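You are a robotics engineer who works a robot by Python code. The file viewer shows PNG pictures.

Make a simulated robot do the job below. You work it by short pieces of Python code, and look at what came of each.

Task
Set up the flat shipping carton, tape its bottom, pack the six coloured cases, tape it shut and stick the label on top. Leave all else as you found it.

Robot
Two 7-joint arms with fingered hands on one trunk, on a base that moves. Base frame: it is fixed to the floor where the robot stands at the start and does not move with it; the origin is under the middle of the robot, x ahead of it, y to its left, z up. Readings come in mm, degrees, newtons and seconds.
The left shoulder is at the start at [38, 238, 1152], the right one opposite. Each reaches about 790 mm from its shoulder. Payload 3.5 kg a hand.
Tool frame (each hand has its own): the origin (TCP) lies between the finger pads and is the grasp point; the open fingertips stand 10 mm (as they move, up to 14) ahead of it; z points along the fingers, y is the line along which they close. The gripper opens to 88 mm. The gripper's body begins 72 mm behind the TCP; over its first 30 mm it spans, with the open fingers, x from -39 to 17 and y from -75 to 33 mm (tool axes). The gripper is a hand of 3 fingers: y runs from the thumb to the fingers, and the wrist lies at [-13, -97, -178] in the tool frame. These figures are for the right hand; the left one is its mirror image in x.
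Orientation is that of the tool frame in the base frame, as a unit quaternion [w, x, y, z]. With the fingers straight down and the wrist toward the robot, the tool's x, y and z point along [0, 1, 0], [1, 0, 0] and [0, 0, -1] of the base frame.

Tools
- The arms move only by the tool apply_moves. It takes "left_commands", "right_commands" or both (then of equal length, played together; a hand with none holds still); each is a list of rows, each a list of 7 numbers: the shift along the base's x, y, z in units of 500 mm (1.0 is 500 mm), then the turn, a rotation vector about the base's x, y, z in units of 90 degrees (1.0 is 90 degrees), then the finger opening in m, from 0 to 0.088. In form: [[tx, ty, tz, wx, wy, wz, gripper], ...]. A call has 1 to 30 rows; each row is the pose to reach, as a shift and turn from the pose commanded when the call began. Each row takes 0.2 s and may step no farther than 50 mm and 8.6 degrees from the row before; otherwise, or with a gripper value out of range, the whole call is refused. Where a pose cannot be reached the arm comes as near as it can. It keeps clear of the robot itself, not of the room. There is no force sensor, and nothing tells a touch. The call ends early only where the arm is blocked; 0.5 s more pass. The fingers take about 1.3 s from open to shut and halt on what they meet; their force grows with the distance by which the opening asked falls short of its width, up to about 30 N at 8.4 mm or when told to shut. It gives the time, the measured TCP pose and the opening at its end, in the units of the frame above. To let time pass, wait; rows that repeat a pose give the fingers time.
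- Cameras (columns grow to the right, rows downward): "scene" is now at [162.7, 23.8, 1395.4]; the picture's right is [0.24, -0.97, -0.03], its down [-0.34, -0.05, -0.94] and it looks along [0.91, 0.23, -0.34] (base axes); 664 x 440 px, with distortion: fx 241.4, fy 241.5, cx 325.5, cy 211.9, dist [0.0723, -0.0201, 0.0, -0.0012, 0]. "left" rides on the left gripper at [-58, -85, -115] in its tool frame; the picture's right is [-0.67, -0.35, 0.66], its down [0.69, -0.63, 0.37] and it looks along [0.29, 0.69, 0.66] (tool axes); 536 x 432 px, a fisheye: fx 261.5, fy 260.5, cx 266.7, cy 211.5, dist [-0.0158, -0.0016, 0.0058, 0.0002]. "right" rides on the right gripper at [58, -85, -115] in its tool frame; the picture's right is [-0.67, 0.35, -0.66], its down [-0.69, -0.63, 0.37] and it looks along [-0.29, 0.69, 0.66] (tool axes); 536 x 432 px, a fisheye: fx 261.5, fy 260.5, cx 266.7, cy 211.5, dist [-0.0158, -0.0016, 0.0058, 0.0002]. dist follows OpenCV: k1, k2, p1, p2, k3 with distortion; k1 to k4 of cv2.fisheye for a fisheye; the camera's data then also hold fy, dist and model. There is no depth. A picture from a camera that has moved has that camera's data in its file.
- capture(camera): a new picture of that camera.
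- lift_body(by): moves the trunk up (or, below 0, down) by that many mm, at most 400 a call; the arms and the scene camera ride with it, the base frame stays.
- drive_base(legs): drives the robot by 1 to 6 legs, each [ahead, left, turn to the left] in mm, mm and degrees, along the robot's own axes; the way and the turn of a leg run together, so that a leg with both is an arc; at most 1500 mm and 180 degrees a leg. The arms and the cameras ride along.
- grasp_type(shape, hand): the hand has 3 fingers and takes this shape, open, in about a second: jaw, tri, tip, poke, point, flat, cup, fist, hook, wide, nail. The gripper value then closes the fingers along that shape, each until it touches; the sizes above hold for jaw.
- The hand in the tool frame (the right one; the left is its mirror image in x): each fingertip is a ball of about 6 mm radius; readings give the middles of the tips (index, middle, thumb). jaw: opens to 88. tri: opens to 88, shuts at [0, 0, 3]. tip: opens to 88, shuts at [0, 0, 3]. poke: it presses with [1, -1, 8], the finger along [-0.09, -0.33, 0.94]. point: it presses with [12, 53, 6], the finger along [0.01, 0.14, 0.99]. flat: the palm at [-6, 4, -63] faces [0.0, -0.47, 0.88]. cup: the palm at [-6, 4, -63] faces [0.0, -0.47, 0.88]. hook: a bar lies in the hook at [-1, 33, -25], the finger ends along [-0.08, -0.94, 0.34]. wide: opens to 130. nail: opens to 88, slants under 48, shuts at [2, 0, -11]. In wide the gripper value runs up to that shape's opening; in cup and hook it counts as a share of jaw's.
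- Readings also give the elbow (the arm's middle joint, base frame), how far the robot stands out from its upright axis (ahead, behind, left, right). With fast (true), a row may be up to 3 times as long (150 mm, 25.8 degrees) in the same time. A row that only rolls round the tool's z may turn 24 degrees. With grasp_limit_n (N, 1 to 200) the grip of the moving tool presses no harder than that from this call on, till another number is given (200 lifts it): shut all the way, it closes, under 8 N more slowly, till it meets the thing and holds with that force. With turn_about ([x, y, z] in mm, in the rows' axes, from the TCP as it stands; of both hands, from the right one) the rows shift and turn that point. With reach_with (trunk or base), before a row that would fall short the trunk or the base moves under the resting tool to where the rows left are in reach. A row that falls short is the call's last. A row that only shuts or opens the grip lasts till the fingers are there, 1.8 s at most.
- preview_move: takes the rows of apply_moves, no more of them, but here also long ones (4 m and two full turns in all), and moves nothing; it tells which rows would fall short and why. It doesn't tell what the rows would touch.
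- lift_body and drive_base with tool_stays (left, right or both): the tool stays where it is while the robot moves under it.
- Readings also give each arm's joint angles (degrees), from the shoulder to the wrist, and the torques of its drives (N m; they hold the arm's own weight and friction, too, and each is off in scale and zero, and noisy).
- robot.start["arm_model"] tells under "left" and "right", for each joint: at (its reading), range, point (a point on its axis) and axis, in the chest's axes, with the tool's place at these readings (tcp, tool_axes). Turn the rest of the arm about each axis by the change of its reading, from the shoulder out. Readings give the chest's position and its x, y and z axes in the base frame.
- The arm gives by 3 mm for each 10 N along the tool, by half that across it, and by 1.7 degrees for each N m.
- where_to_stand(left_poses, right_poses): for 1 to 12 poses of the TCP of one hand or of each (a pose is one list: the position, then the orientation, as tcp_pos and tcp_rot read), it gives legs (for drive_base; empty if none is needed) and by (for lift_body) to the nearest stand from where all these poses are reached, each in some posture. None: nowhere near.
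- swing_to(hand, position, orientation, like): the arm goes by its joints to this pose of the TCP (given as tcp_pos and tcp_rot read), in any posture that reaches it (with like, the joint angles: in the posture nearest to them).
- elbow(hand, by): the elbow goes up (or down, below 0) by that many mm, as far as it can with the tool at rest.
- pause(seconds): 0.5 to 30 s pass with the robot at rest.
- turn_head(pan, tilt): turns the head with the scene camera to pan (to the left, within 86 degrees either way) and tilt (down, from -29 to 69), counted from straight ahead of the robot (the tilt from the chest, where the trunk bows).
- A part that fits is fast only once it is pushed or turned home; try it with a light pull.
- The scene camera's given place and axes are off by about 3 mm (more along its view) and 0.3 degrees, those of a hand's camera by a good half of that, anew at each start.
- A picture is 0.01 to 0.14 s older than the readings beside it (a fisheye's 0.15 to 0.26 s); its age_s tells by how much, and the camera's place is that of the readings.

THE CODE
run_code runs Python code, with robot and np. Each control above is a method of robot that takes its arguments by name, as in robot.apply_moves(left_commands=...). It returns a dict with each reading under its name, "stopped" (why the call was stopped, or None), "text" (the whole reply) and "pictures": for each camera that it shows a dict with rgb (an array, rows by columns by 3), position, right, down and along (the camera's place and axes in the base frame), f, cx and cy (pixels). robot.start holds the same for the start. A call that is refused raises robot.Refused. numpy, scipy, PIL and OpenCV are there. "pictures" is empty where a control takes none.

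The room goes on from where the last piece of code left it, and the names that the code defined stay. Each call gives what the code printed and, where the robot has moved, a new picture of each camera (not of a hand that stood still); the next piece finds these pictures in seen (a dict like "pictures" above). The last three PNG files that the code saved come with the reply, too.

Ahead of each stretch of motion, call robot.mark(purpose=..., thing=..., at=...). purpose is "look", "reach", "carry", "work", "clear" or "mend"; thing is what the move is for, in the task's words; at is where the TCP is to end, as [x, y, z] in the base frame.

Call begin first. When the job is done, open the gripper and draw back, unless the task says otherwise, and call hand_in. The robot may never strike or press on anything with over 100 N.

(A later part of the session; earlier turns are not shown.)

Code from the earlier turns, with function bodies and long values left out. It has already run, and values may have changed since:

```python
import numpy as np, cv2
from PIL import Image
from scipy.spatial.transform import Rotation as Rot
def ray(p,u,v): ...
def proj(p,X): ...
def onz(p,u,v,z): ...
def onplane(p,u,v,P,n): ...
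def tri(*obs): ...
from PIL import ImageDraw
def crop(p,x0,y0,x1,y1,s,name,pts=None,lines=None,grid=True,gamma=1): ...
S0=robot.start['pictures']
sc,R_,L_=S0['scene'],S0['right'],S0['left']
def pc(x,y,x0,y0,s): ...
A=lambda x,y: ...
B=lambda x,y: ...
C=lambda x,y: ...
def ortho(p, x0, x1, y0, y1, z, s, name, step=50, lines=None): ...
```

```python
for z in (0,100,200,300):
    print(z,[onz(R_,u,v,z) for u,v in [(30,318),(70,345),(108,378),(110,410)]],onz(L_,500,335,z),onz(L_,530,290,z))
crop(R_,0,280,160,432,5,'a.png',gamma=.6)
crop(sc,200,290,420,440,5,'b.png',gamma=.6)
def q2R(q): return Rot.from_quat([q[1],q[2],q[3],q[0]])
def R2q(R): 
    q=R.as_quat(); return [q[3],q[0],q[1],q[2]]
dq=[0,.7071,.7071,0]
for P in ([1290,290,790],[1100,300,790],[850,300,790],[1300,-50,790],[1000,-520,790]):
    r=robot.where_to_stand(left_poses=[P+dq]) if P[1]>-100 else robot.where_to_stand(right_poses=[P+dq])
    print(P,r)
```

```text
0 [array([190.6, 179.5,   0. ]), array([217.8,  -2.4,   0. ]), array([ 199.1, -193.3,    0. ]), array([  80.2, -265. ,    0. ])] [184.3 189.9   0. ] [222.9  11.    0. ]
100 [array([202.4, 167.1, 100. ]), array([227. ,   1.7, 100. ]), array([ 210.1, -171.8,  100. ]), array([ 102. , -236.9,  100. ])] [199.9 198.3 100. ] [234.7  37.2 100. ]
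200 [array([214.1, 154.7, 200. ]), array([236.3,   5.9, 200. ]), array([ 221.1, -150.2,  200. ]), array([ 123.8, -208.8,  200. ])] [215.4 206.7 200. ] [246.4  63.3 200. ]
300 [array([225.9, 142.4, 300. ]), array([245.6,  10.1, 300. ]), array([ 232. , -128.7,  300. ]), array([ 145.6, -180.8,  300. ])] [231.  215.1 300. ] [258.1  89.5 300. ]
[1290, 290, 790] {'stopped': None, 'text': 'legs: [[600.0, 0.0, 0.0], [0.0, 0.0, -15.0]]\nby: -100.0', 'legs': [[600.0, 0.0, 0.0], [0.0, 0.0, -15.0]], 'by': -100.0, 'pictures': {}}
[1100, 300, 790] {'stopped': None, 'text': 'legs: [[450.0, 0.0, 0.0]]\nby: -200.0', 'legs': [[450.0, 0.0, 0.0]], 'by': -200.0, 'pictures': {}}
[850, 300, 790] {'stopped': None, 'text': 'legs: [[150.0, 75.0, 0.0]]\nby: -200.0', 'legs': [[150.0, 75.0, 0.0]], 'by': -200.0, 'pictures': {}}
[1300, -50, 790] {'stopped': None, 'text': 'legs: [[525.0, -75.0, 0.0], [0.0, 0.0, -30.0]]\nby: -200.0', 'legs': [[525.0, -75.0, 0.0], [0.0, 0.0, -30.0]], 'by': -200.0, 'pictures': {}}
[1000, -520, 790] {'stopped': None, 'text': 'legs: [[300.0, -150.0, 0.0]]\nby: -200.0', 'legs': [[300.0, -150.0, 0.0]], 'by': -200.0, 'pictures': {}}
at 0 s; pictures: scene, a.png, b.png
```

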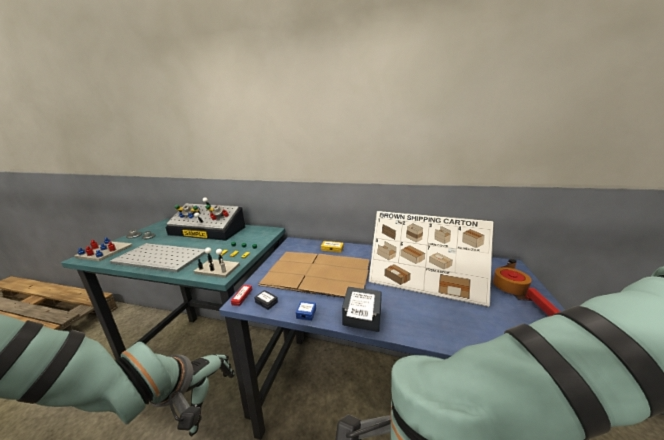

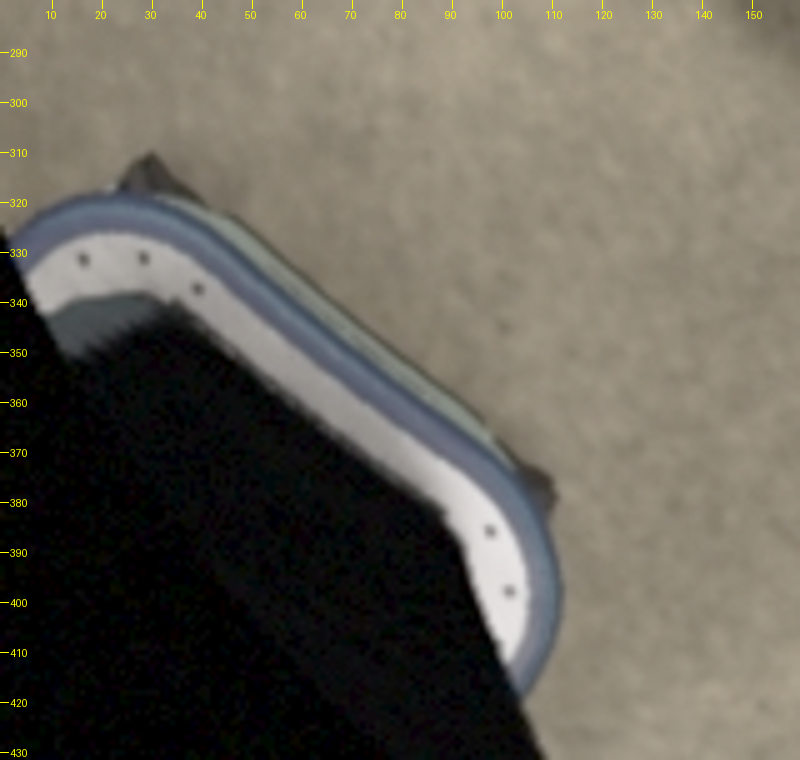

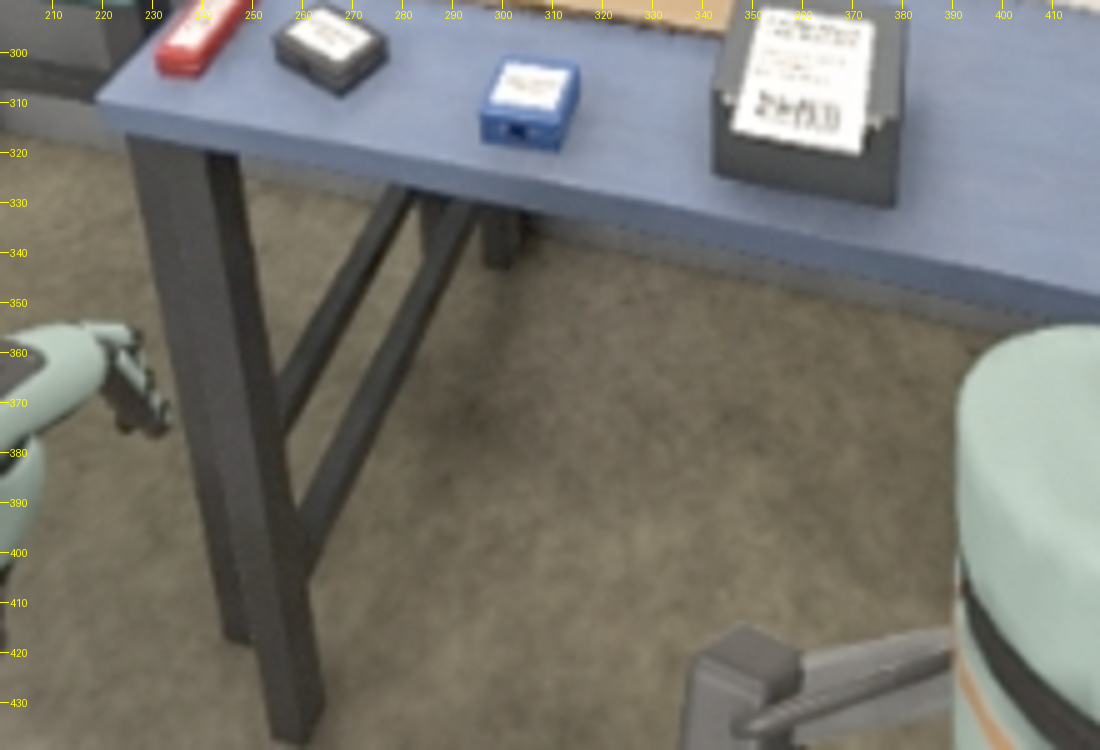

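```python
print('leg',onz(sc,259.5,438.5,0),onz(sc,251,436,0),onz(sc,265,430,0))
from scipy.spatial.transform import Slerp
ST=dict(robot.start)
CMD={}
def sync(h=None):
    for k in (['left','right'] if h is None else [h]):
        g=CMD[k][2] if k in CMD else 0.088
        CMD[k]=[np.array(ST[k+'_tcp_pos'],float),q2R(ST[k+'_tcp_rot']),g]
sync()
def upd(r):
    for k,v in r.items():
        if k not in('pictures','text'): ST[k]=v
    return r
def axes(y,z):
    z=np.array(z,float); z/=np.linalg.norm(z); y=np.array(y,float); y-=z*(y@z); y/=np.linalg.norm(y)
    return Rot.from_matrix(np.stack([np.cross(y,z),y,z],1))
DOWN=axes([1,0,0],[0,0,-1])
Rx=lambda a:Rot.from_euler('x',a,degrees=True)
Ry=lambda a:Rot.from_euler('y',a,degrees=True)
Rz=lambda a:Rot.from_euler('z',a,degrees=True)
def nsteps(a,b,mm,dg):
    return max(1,int(np.ceil(np.linalg.norm(np.array(b[0])-a[0])/mm-1e-6)),int(np.ceil(np.degrees((b[1]*a[1].inv()).magnitude())/dg-1e-6)))
def interp(a,b,t):
    return [np.array(a[0])+(np.array(b[0],float)-a[0])*t,Rot.from_rotvec((b[1]*a[1].inv()).as_rotvec()*t)*a[1],a[2]+(b[2]-a[2])*t]
def fill(w,prev):
    w=list(w)+[None]*(3-len(w))
    return [np.array(prev[0] if w[0] is None else w[0],float),prev[1] if w[1] is None else w[1],prev[2] if w[2] is None else w[2]]
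def path(h,wps,mm=40,dg=7.5,start=None):
    # wps: (pos,rot,grip[,mm])
    a=start or CMD[h]; out=[]
    for w in wps:
        b=fill(w[:3],a); n=nsteps(a,b,w[3] if len(w)>3 else mm,dg)
        out+=[interp(a,b,(i+1)/n) for i in range(n)]; a=b
    return out
def stretch(P,n,start):
    if len(P)==n: return P
    Q=[start]+P; out=[]
    for i in range(1,n+1):
        t=i*len(P)/n; k=min(int(t),len(P)-1); out.append(interp(Q[k],Q[k+1],t-k))
    return out
def rows(h,P,base=None):
    c=base or CMD[h]
    return [[*map(float,(p[0]-c[0])/500),*map(float,(p[1]*c[1].inv()).as_rotvec()/(np.pi/2)),float(p[2])] for p in P]
def show(hs=('left','right')):
    for h in hs:
        e=np.array(ST[h+'_tcp_pos'])-CMD[h][0]; er=np.degrees((q2R(ST[h+'_tcp_rot'])*CMD[h][1].inv()).as_rotvec())
        print(h,'pos',np.array(ST[h+'_tcp_pos']),'err',e,er,'w',ST[h+'_width'],'q',np.array(ST[h+'_joint angles']),'elbow',np.array(ST[h+'_elbow']))
    print('base',ST['robot x, y, heading'],'chest',ST['chest position'],'t',ST['clock'])
def run(L=None,R=None,quiet=False,**kw):
    if L and R:
        n=max(len(L),len(R)); L=stretch(L,n,CMD['left']); R=stretch(R,n,CMD['right'])
    n=len(L or R); nch=int(np.ceil(n/30)); sz=int(np.ceil(n/nch))
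    for i in range(0,n,sz):
        a={}
        if L: a['left_commands']=rows('left',L[i:i+sz])
        if R: a['right_commands']=rows('right',R[i:i+sz])
        r=upd(robot.apply_moves(**a,**kw))
        if L: CMD['left']=L[i:i+sz][-1]
        if R: CMD['right']=R[i:i+sz][-1]
        if r['stopped']:
            print('STOPPED',r['stopped']); print(r['text']); break
    if not quiet: show([h for h,P in(('left',L),('right',R)) if P])
    return r
def prev(L=None,R=None):
    a={}
    if L and R:
        n=max(len(L),len(R)); L=stretch(L,n,CMD['left']); R=stretch(R,n,CMD['right'])
    n=len(L or R); idx=np.unique(np.round(np.linspace(0,n-1,min(n,30))).astype(int))
    if L: a['left_commands']=rows('left',[L[i] for i in idx])
    if R: a['right_commands']=rows('right',[R[i] for i in idx])
    print(robot.preview_move(**a)['text'])
P=path('right',[([390,-250,985],DOWN)])
prev(R=P)
robot.mark(purpose='reach',thing='flat shipping carton',at=[870,-20,985])
r=run(R=P)
print(r['text'])
r=upd(robot.drive_base(legs=[[460,230,0]])); print(r['text'])
r=upd(robot.turn_head(pan=-5,tilt=42)); sync(); show()
```

```text
leg [810.1 546.8   0. ] [810.5 591.2   0. ] [845.5 537.    0. ]
right hand would fall short: row 5, 6 (row 5: joint 3, 4 at its end (1 is at the shoulder); short by 38.0 mm and 0.0 degrees; another posture of the arm reaches the last pose; with reach_with the robot looks for a place from which the rows are in reach)
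right fingertips at the last pose, as now bent (base frame): [[438.0, -247.0, 983.0], [439.0, -261.0, 982.0], [339.0, -252.0, 984.0]]
right pos [ 398.3 -172.6  985.6] err [ 8.3 77.4  0.6] [ 0.   0.3 -0.2] w 87.6 q [ 149.9   58.2 -146.8  144.1 -145.2   51.   -67.9] elbow [ 237.4 -347.8 1393.9]
base [0.1, -3.0, -0.0] chest [15.6, 0.8, 1147.9] t 2.4
clock: 2.4
left_tcp_pos: [424.8, 332.2, 894.3]
left_tcp_rot: [0.0, 0.707, 0.707, -0.001]
left_width: 88.2
left_shape: jaw
left_fingertips: [[-5.4, 48.7, 2.1], [9.4, 51.2, 3.0], [-1.1, -50.5, 1.2]]
left_joint angles: [-47.7, 131.8, 25.8, 126.5, 43.1, -36.3, 109.7]
left_joint torques: [7.04, 2.18, 3.65, -0.88, -0.19, -0.13, 0.02]
left_elbow: [177.1, 474.2, 1282.1]
right_tcp_pos: [398.3, -172.6, 985.6]
right_tcp_rot: [-0.002, 0.708, 0.706, -0.002]
right_width: 87.6
right_shape: jaw
right_fingertips: [[5.3, 49.3, 1.9], [-8.6, 50.6, 3.0], [-0.2, -49.2, 0.7]]
right_joint angles: [149.9, 58.2, -146.8, 144.1, -145.2, 51.0, -67.9]
right_joint torques: [10.51, 0.26, 2.43, -0.91, -0.17, 0.2, 0.06]
right_elbow: [237.4, -347.8, 1393.9]
right hand out of reach, approached as far as the arm can: row 5 (row 5: joint 3, 4 at its end (1 is at the shoulder); short by 39.0 mm and 0.0 degrees)
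right joints allow a turn about the tool's z of: [280.0, -40.0]
trunk travel left (down, up): [-225.0, 230.0]
robot x, y, heading: [0.1, -3.0, -0.0]
stands out: [489.0, 252.0, 552.0, 419.0]
chest position: [15.6, 0.8, 1147.9]
chest axes: [[0.9898, -0.0001, -0.1425], [0.0, 1.0, -0.0005], [0.1425, 0.0005, 0.9898]]
head pan, tilt: [13.8, 12.0]
clock: 5.8
left_tcp_pos: [876.4, 569.5, 893.0]
left_tcp_rot: [-0.001, 0.703, 0.711, -0.002]
left_width: 88.2
left_shape: jaw
left_fingertips: [[-5.4, 48.7, 2.1], [9.4, 51.2, 3.0], [-1.1, -50.5, 1.2]]
left_joint angles: [-47.7, 131.9, 25.8, 126.4, 43.1, -36.2, 109.7]
left_joint torques: [7.21, 2.22, 3.66, -0.78, -0.19, -0.14, -0.01]
left_elbow: [626.0, 710.6, 1281.5]
right_tcp_pos: [853.6, 63.3, 984.7]
right_tcp_rot: [-0.003, 0.704, 0.71, -0.003]
right_width: 87.6
right_shape: jaw
right_fingertips: [[5.3, 49.3, 1.9], [-8.6, 50.6, 3.0], [-0.2, -49.2, 0.7]]
right_joint angles: [149.9, 58.1, -146.8, 144.1, -145.2, 51.0, -67.9]
right_joint torques: [11.15, 0.7, 2.25, -0.76, -0.13, 0.23, 0.11]
right_elbow: [696.4, -112.2, 1395.6]
trunk travel left (down, up): [-225.0, 230.0]
robot x, y, heading: [455.1, 233.8, 0.7]
stands out: [490.0, 259.0, 553.0, 418.0]
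chest position: [470.3, 236.2, 1147.7]
chest axes: [[0.9896, 0.0101, -0.1434], [-0.0103, 0.9999, -0.001], [0.1433, 0.0025, 0.9897]]
head pan, tilt: [13.8, 12.0]
left pos [875.5 569.3 893.2] err [0. 0. 0.] [0. 0. 0.] w 88.2 q [-47.7 131.8  25.8 126.5  43.1 -36.3 109.7] elbow [ 627.6  707.9 1284.5]
right pos [854.   63.7 984.9] err [0. 0. 0.] [0. 0. 0.] w 87.6 q [ 149.9   58.2 -146.8  144.1 -145.3   51.   -67.9] elbow [ 696.7 -114.9 1393.3]
base [454.9, 233.8, 0.7] chest [469.6, 233.3, 1147.7] t 7.2
at 7 s; pictures: scene, right, left
```

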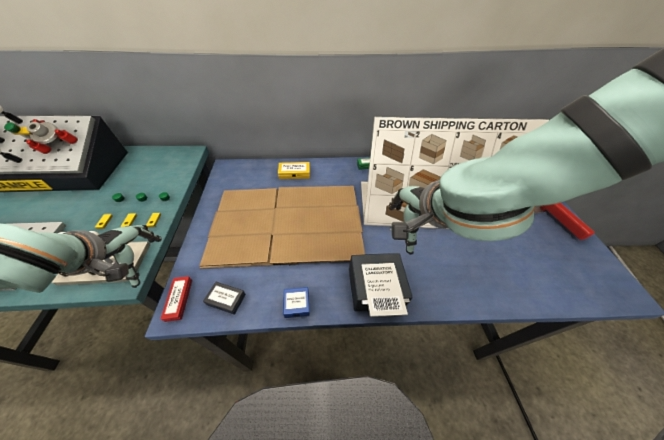

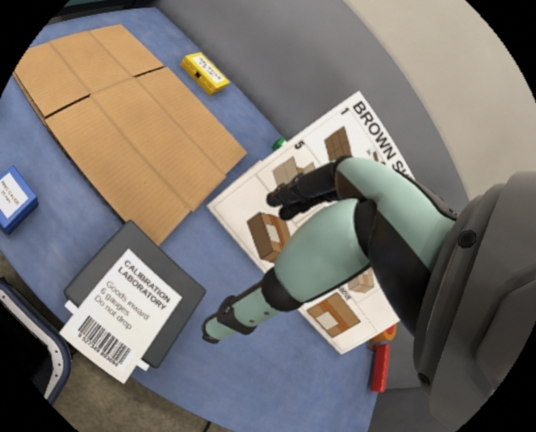

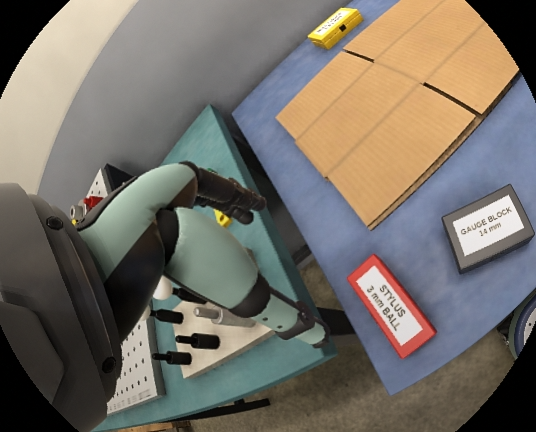

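```python
S1=dict(seen)
AM=robot.start['arm_model']
def rotm(a,t):
    K=np.array([[0,-a[2],a[1]],[a[2],0,-a[0]],[-a[1],a[0],0]]); return np.eye(3)+np.sin(t)*K+(1-np.cos(t))*K@K
MD={h:dict(q0=np.array(AM[h]['at']),rng=np.array(AM[h]['range']),pt=np.array(AM[h]['point']),ax=np.array(AM[h]['axis'])/np.linalg.norm(AM[h]['axis'],axis=1)[:,None],tcp=np.array(AM[h]['tcp']),Rt=Rot.from_matrix(np.array(AM[h]['tool_axes']).T).as_matrix()) for h in AM}
def chest(): return np.array(ST['chest position'],float),Rot.from_matrix(np.array(ST['chest axes']).T).as_matrix()
def fk(h,q,ch=None):
    m=MD[h]; t,R=ch or chest(); pts=[];axs=[]
    for i in range(7):
        pts.append(R@m['pt'][i]+t); axs.append(R@m['ax'][i])
        Ri=rotm(m['ax'][i],np.radians(q[i]-m['q0'][i])); t=t+R@(m['pt'][i]-Ri@m['pt'][i]); R=R@Ri
    return R@m['tcp']+t,R@m['Rt'],np.array(pts),np.array(axs)
for h in ('left','right'):
    p,R,pts,axs=fk(h,ST[h+'_joint angles']); print(p,ST[h+'_tcp_pos'],np.degrees((Rot.from_matrix(R)*q2R(ST[h+'_tcp_rot']).inv()).as_rotvec())); print(pts); print('in tool',(pts[4:]-p)@R,np.round(axs[6]@R,3)*100)
def ik(h,P,Rg,q,ch=None,it=60,mg=3):
    m=MD[h]; q=np.array(q,float); Rg=Rg.as_matrix(); lo=m['rng'][:,0]+mg; hi=m['rng'][:,1]-mg
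    for _ in range(it):
        p,R,pts,axs=fk(h,q,ch); e=np.r_[(P-p)/300,Rot.from_matrix(Rg@R.T).as_rotvec()]
        if np.linalg.norm(e)<2e-3: break
        J=np.vstack([np.cross(axs,p-pts).T/300,axs.T])
        for k in range(2):
            dq=J.T@np.linalg.solve(J@J.T+1e-3*np.eye(6),e)
            bad=((q<=lo+1e-6)&(dq<0))|((q>=hi-1e-6)&(dq>0))
            if not bad.any(): break
            J=J*(~bad)
        dq*=min(1,0.35/max(np.abs(dq).max(),1e-9)); q=np.clip(q+np.degrees(dq),lo,hi)
    return q,np.linalg.norm(e)
def margin(h,q): r=MD[h]['rng']; return np.minimum(q-r[:,0],r[:,1]-q).min()
rng_=np.random.default_rng(0)
def sols(h,P,Rg,n=40,ch=None,pr=True):
    out=[]; r=MD[h]['rng']
    for _ in range(n):
        q,e=ik(h,np.array(P,float),Rg,rng_.uniform(r[:,0],r[:,1]),ch)
        if e<5e-3 and all(np.abs(q-o).max()>20 for o in out): out.append(q)
    out.sort(key=lambda q:fk(h,q,ch)[2][3][2])
    if pr:
        for q in out: print(np.round(q),'m',round(margin(h,q)),'elbow',np.round(fk(h,q,ch)[2][3]))
    return out
print('R');sols('right',[880,0,950],DOWN,80)
print('L');sols('left',[900,500,900],DOWN,80)
print(fk('right',np.zeros(7))[2],fk('right',np.zeros(7))[0])
crop(S1['scene'],350,105,600,250,6,'a.png')
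crop(S1['right'],200,80,430,400,4,'b.png')
```

```text
[873.2 567.9 895.8] [875.5, 569.3, 893.2] [ 0.1 -0.2 -0. ]
[[ 504.2  405.4 1143.5]
 [ 489.9  470.6 1151.6]
 [ 523.5  542.  1195.8]
 [ 625.8  707.  1282.7]
 [ 689.5  678.2 1216.9]
 [ 776.1  579.7 1073.6]
 [ 809.1  580.1 1029.7]]
in tool [[ 112.1 -182.3 -321.4]
 [  12.7  -96.9 -177.8]
 [  12.8  -63.8 -133.9]] [  0.  -60.2 -79.9]
[851.   61.6 987.2] [854.0, 63.7, 984.9] [ 0.2 -0.2  0.1]
[[ 507.8   59.4 1143.3]
 [ 523.3    3.1 1177. ]
 [ 567.8  -35.7 1245.3]
 [ 696.6 -115.4 1394.6]
 [ 734.8  -62.2 1324.4]
 [ 755.    47.7 1165.4]
 [ 788.    48.1 1121.4]]
in tool [[-122.2 -118.8 -336.9]
 [ -12.7  -96.8 -177.8]
 [ -12.7  -63.7 -133.9]] [ 0.  60.2 79.9]
R
[  28.   24.    0.  138.   92. -160.   96.] m 4 elbow [ 651. -116.  895.]
[  37.  -19.   24.  138.   51. -161.   44.] m 3 elbow [656. 103. 898.]
[ 37. -20.  24. 138.  88. 161.  81.] m 3 elbow [656. 104. 898.]
[ 29.  42.  -8. 138. 160. 139. 169.] m 3 elbow [ 652. -189.  943.]
[  41.   71.  -30.  139.   81. -106.  101.] m 5 elbow [ 659. -266. 1073.]
[  47.   77.  -39.  139. -161.   99. -138.] m 3 elbow [ 662. -272. 1109.]
[ -63.  134.   62.  132. -145.   62. -105.] m 3 elbow [ 659. -231. 1267.]
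[-56. 136.  54. 132.  68. -59. 111.] m 10 elbow [ 661. -223. 1281.]
[ 127.   80. -134.  139. -153.   60.  -93.] m 5 elbow [ 687. -221. 1301.]
[ -39.  144.   35.  133. -142.   48.  -87.] m 3 elbow [ 666. -186. 1324.]
[ 135.   75. -144.  139.   55.  -54.  124.] m 3 elbow [ 692. -200. 1326.]
L
[  24.    1.   15.  130.   57. -139.   46.] m 14 elbow [618. 478. 861.]
[ 21.  20.   5. 130. 149. 132. 144.] m 14 elbow [608. 568. 874.]
[  32.  -17.   29.  130.   39. -136.   22.] m 6 elbow [637. 382. 883.]
[  21.   25.    2.  130.   67. -129.   65.] m 14 elbow [607. 594. 884.]
[ 32. -18.  30. 130. 117. 136.  99.] m 5 elbow [638. 378. 885.]
[ 28.  62. -22. 130.  70. -99.  83.] m 14 elbow [ 619.  724. 1014.]
[  41.   77.  -42.  131. -161.   83. -138.] m 3 elbow [ 635.  745. 1096.]
[  74.   86.  -83.  132. -157.   68. -117.] m 7 elbow [ 659.  738. 1184.]
[  99.   84. -112.  132.   54.  -59.  108.] m 12 elbow [ 676.  720. 1232.]
[ 119.   77. -137.  131. -161.   50.  -87.] m 3 elbow [ 696.  687. 1280.]
[-54. 144.  38. 124.  50. -43. 118.] m 3 elbow [ 678.  664. 1288.]
[ -54.  144.   38.  124. -152.   42.  -84.] m 3 elbow [ 678.  664. 1288.]
[ 122.   75. -142.  131.   43.  -48.  123.] m 5 elbow [ 702.  678. 1290.]
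[[ 507.8   59.4 1143.3]
 [ 508.5   -8.  1143.2]
 [ 495.8   -8.1 1053.8]
 [ 495.    -8.   841.1]
 [ 453.5   -8.3  754.5]
 [ 426.3   -8.5  562.1]
 [ 418.6   -8.5  507.6]] [368.8   3.8 367.9]
at 7 s; pictures: a.png, b.png
```

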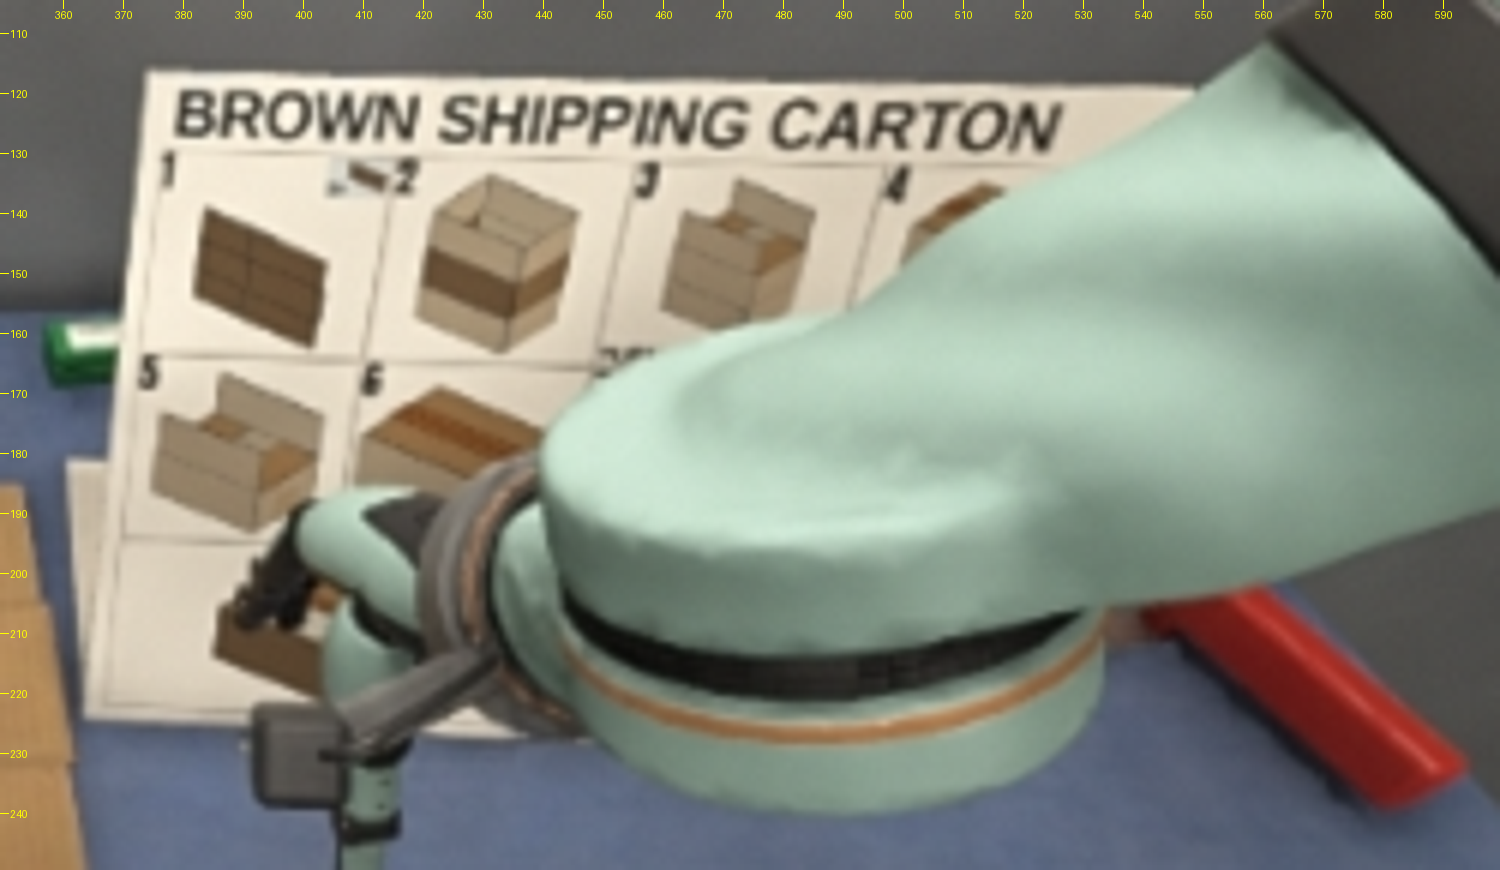

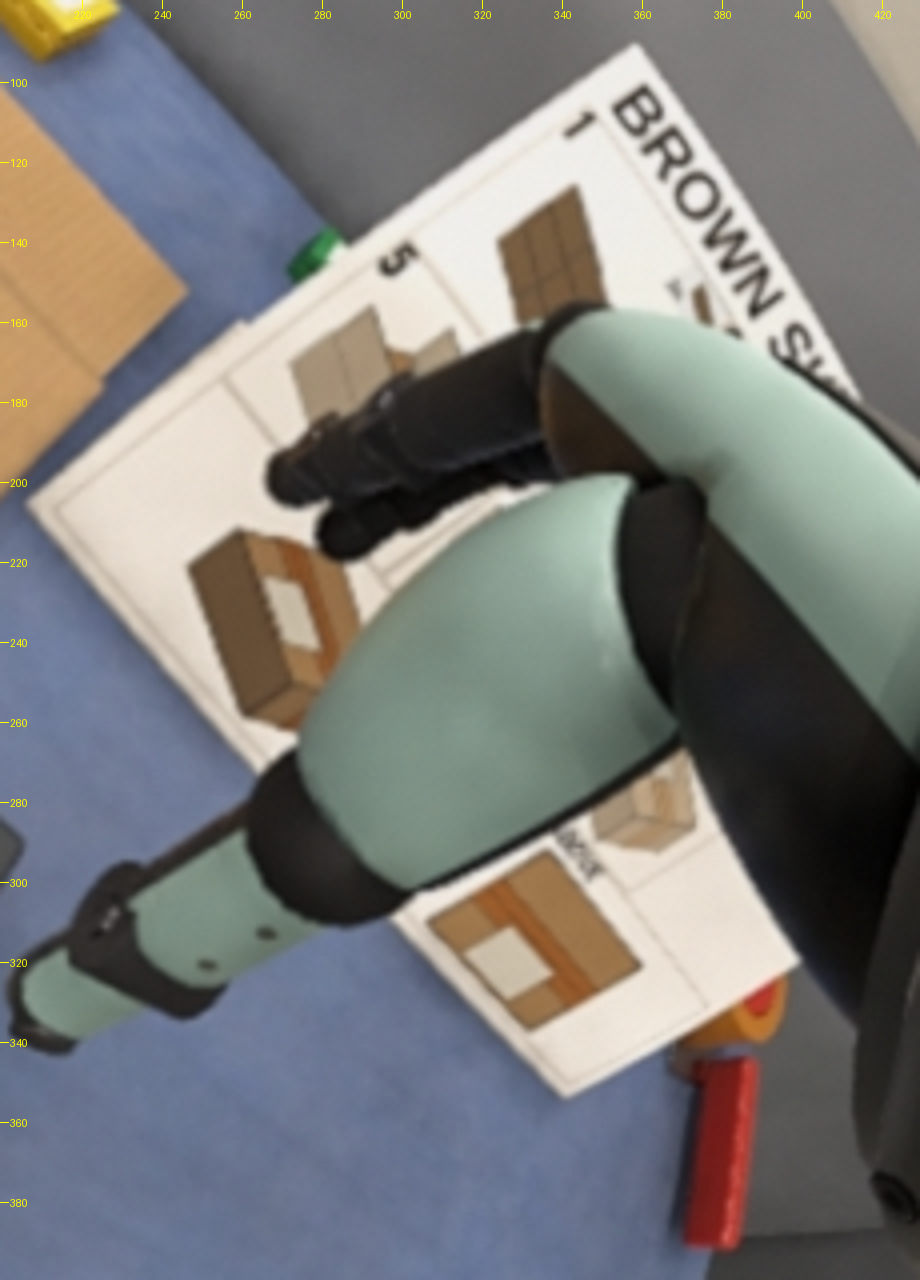

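```python
crop(S1['scene'],190,175,380,280,8,'a.png')
crop(S1['right'],0,10,260,260,5,'b.png')
crop(S1['left'],265,0,536,240,5,'c.png')
```

```text
at 7 s; pictures: a.png, b.png, c.png
```

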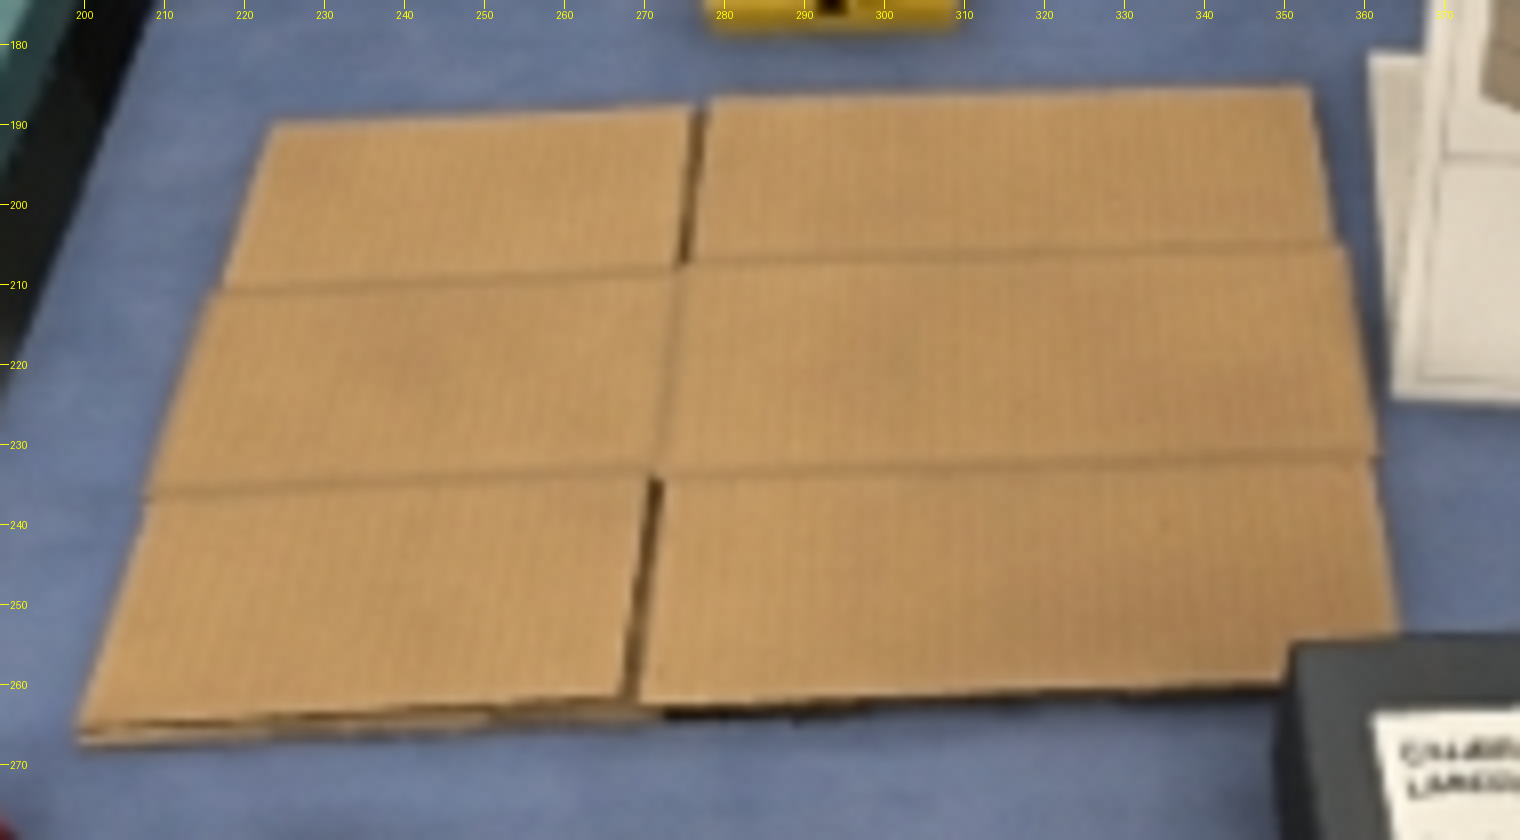

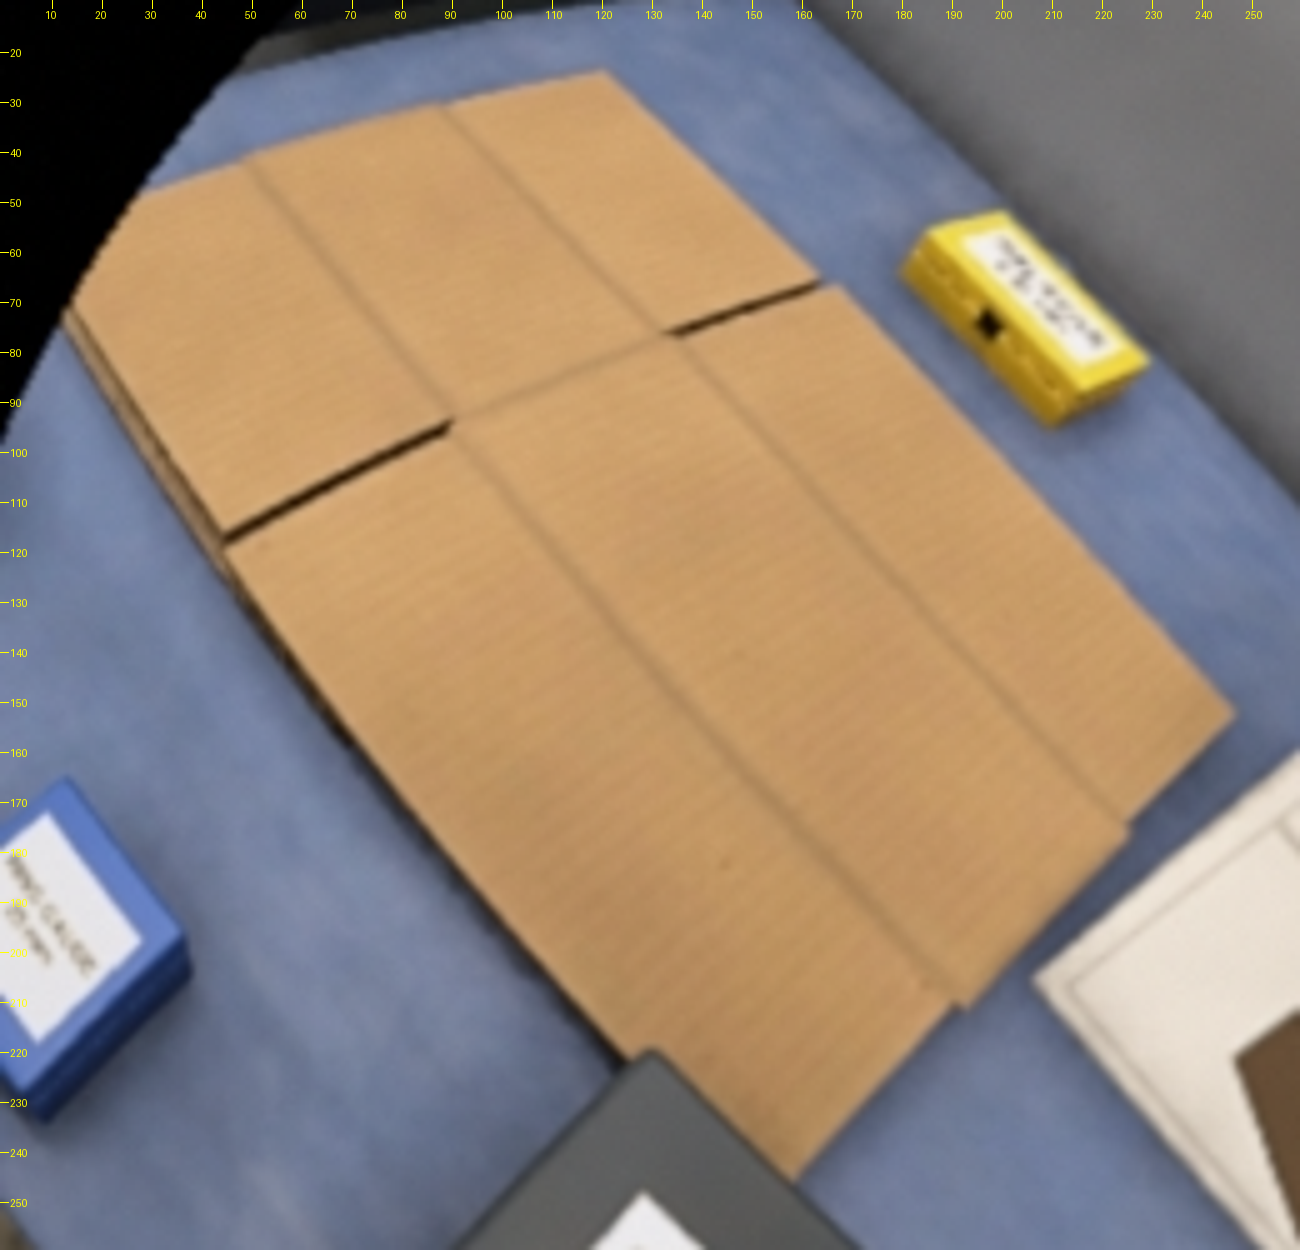

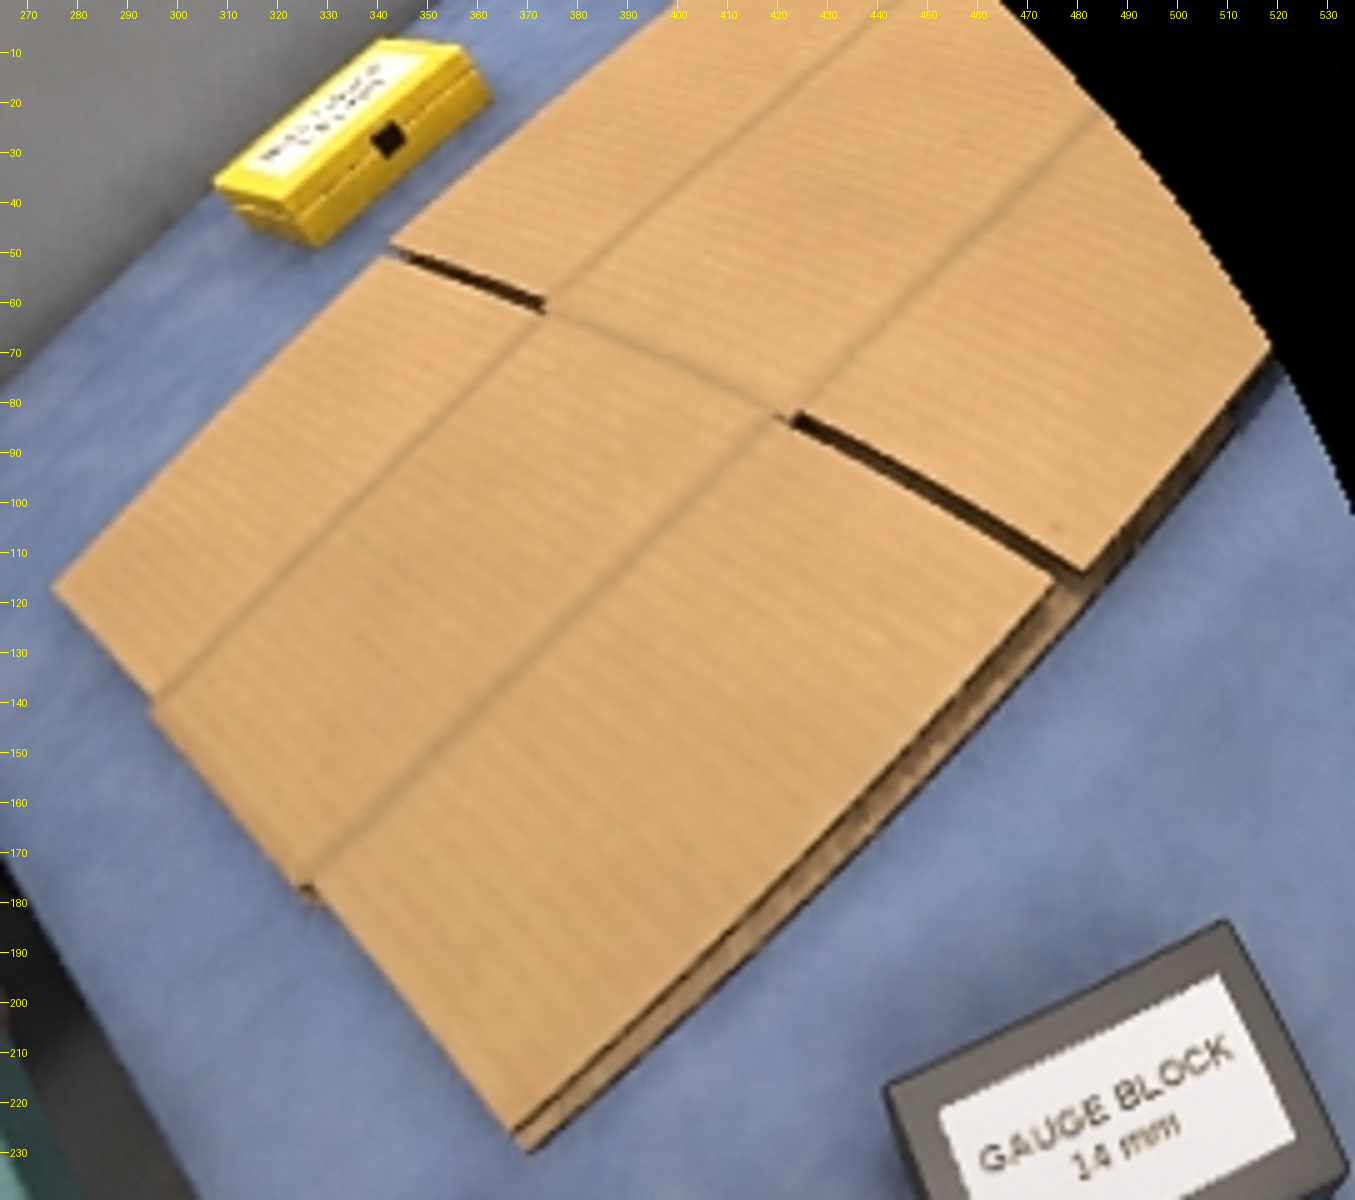

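```python
def mk(p,x0,y0,s): return lambda x,y:(p,*pc(x,y,x0,y0,s))
A=mk(S1['scene'],190,175,8);B=mk(S1['right'],0,10,5);C=mk(S1['left'],265,0,5)
for n,o in dict(farL=(A(273,123),B(607,68),C(49,587)),
 creaseFarL=(A(208,292),B(440,102),C(148,710)),
 creaseNearL=(A(141,498),B(245,156),C(299,886)),
 nearL=(A(77,725),C(510,1131)),
 slotFarIn=(A(683,265),B(667,336),C(546,308)),
 slotNearIn=(A(656,477),B(452,425),C(793,418)),
 slotNearOutR=(A(638,704),B(223,548),C(1084,572)),
 slotFarOutR=(A(708,97),B(836,283),C(387,243)),
 farR=(A(1310,87),B(1238,713)),
 creaseFarR=(A(1346,244),B(1133,830)),
 creaseNearR=(A(1383,458),B(966,1012)),
 ).items(): print(n,*tri(*o))
for z in(770,774,778): print(onz(*B(793,1183),z))
print(onz(*C(531,1155),760),onz(*A(77,748),760))
```

```text
farL [1196.9  514.6  771.1] [1.4, 1.2, 1.4]
creaseFarL [1107.1  521.3  769.5] [1.4, 1.0, 1.5]
creaseNearL [1012.8  524.   770.1] [1.4, 0.8, 1.9]
nearL [930.1 525.8 759.9] [1.4, 3.3]
slotFarIn [1102.   342.3  776.1] [1.7, 1.7, 1.8]
slotNearIn [1002.3  345.6  776.1] [1.8, 1.3, 3.1]
slotNearOutR [912.5 345.9 777. ] [2.2, 1.5, 3.6]
slotFarOutR [1193.8  336.4  777. ] [1.5, 1.5, 1.7]
farR [1184.3   83.5  779.5] [1.0, 1.6]
creaseFarR [1086.4   84.8  789. ] [1.1, 2.0]
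creaseNearR [974.2  90.4 805.4] [1.1, 2.2]
[913.6  93.8 770. ]
[911.9  94.1 774. ]
[910.1  94.4 778. ]
[918.3 525.7 760. ] [925.8 524.4 760. ]
at 7 s; pictures: none, as the robot has not moved
```

```python
crop(S1['scene'],135,240,430,345,5,'a.png')
crop(S1['right'],0,150,230,400,5,'b.png')
crop(S1['left'],320,160,536,410,5,'c.png')
```

```text
at 7 s; pictures: a.png, b.png, c.png
```

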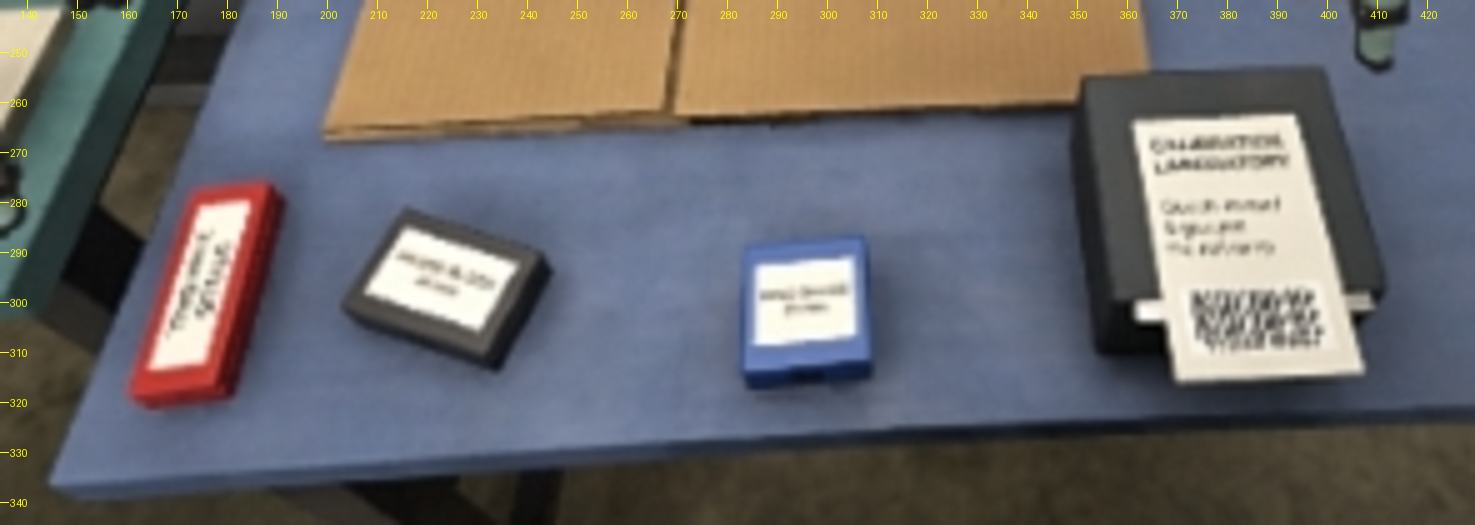

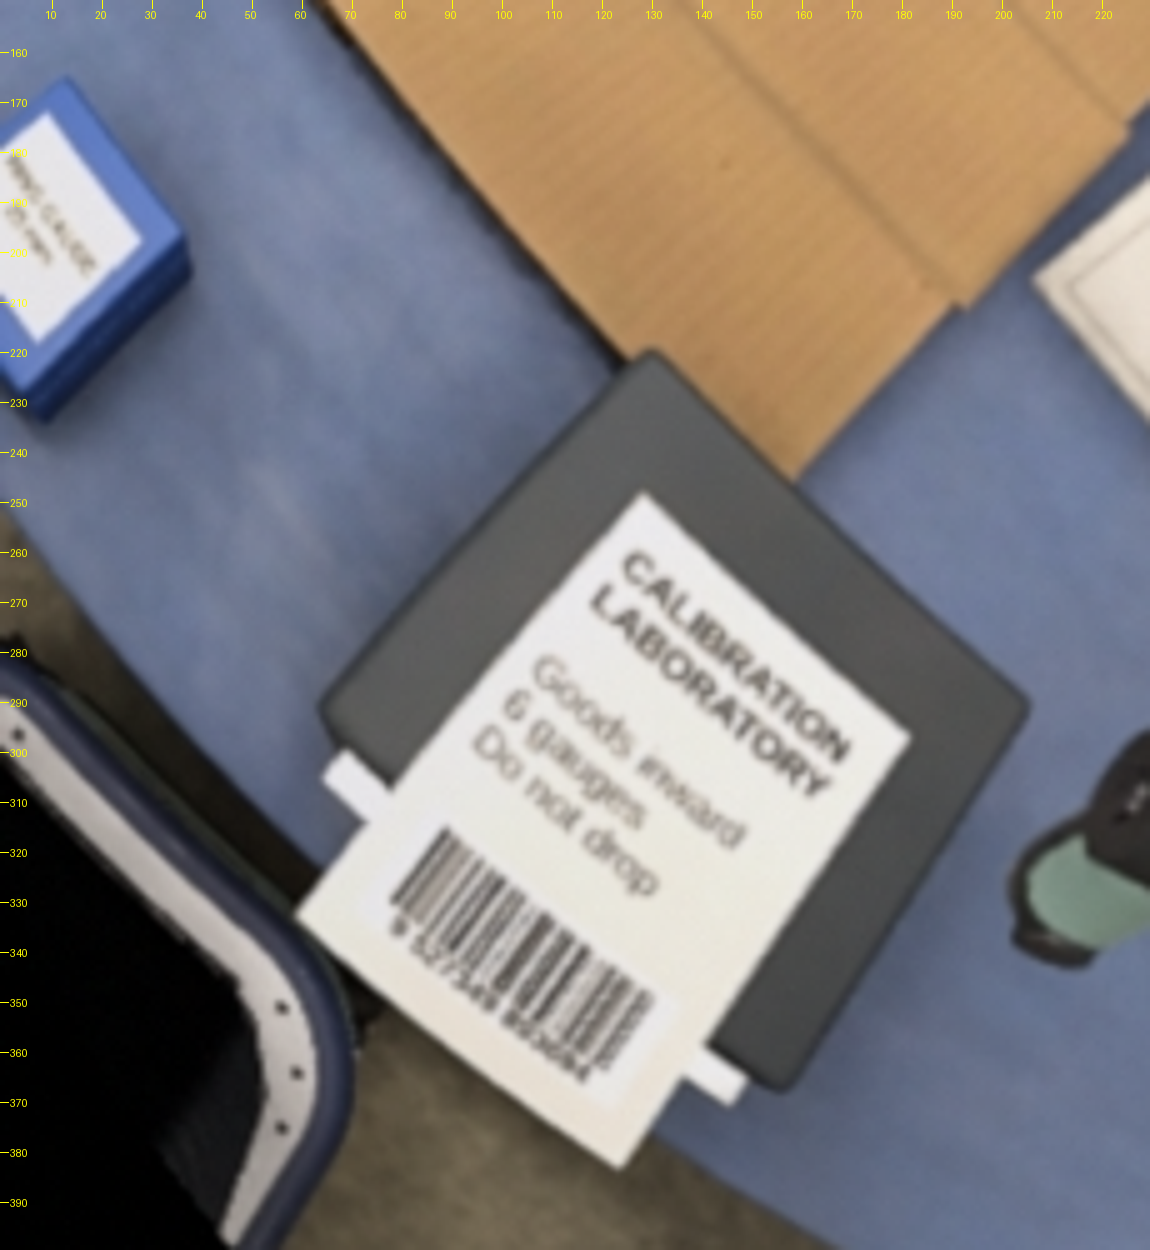

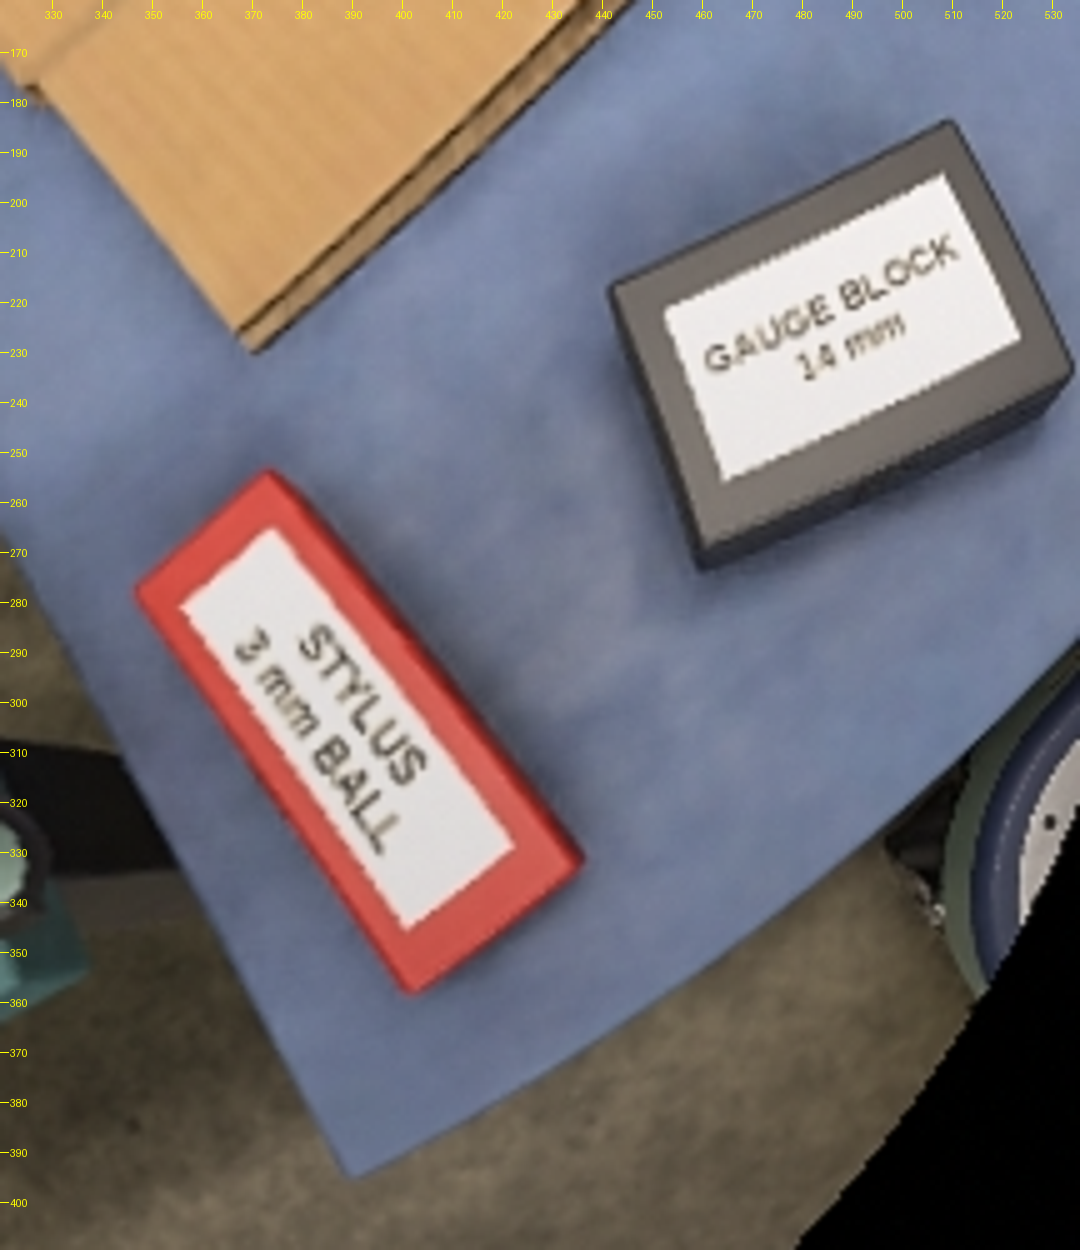

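```python
def T(h,pts,pose=None):
    p,R=(pose[:2] if pose is not None else (np.array(ST[h+'_tcp_pos']),q2R(ST[h+'_tcp_rot'])))
    pts=np.array(pts,float)*([-1,1,1] if h=='left' else [1,1,1]); return R.apply(pts)+p
kp=[[5,49,2],[-9,50,3],[0,-50,1],[58,-85,-115],[-13,-64,-134],[-13,-97,-178],[-6,4,-63]]
crop(S1['scene'],0,180,220,320,7,'a.png',pts=np.vstack([T('left',kp),fk('left',ST['left_joint angles'])[2]]))
crop(S1['left'],90,90,350,430,4,'b.png',pts=T('left',kp[:3]+kp[6:]),gamma=.7)
crop(S1['scene'],340,130,560,280,6,'c.png',pts=np.vstack([T('right',kp),fk('right',ST['right_joint angles'])[2]]))
```

```text
at 7 s; pictures: a.png, b.png, c.png
```

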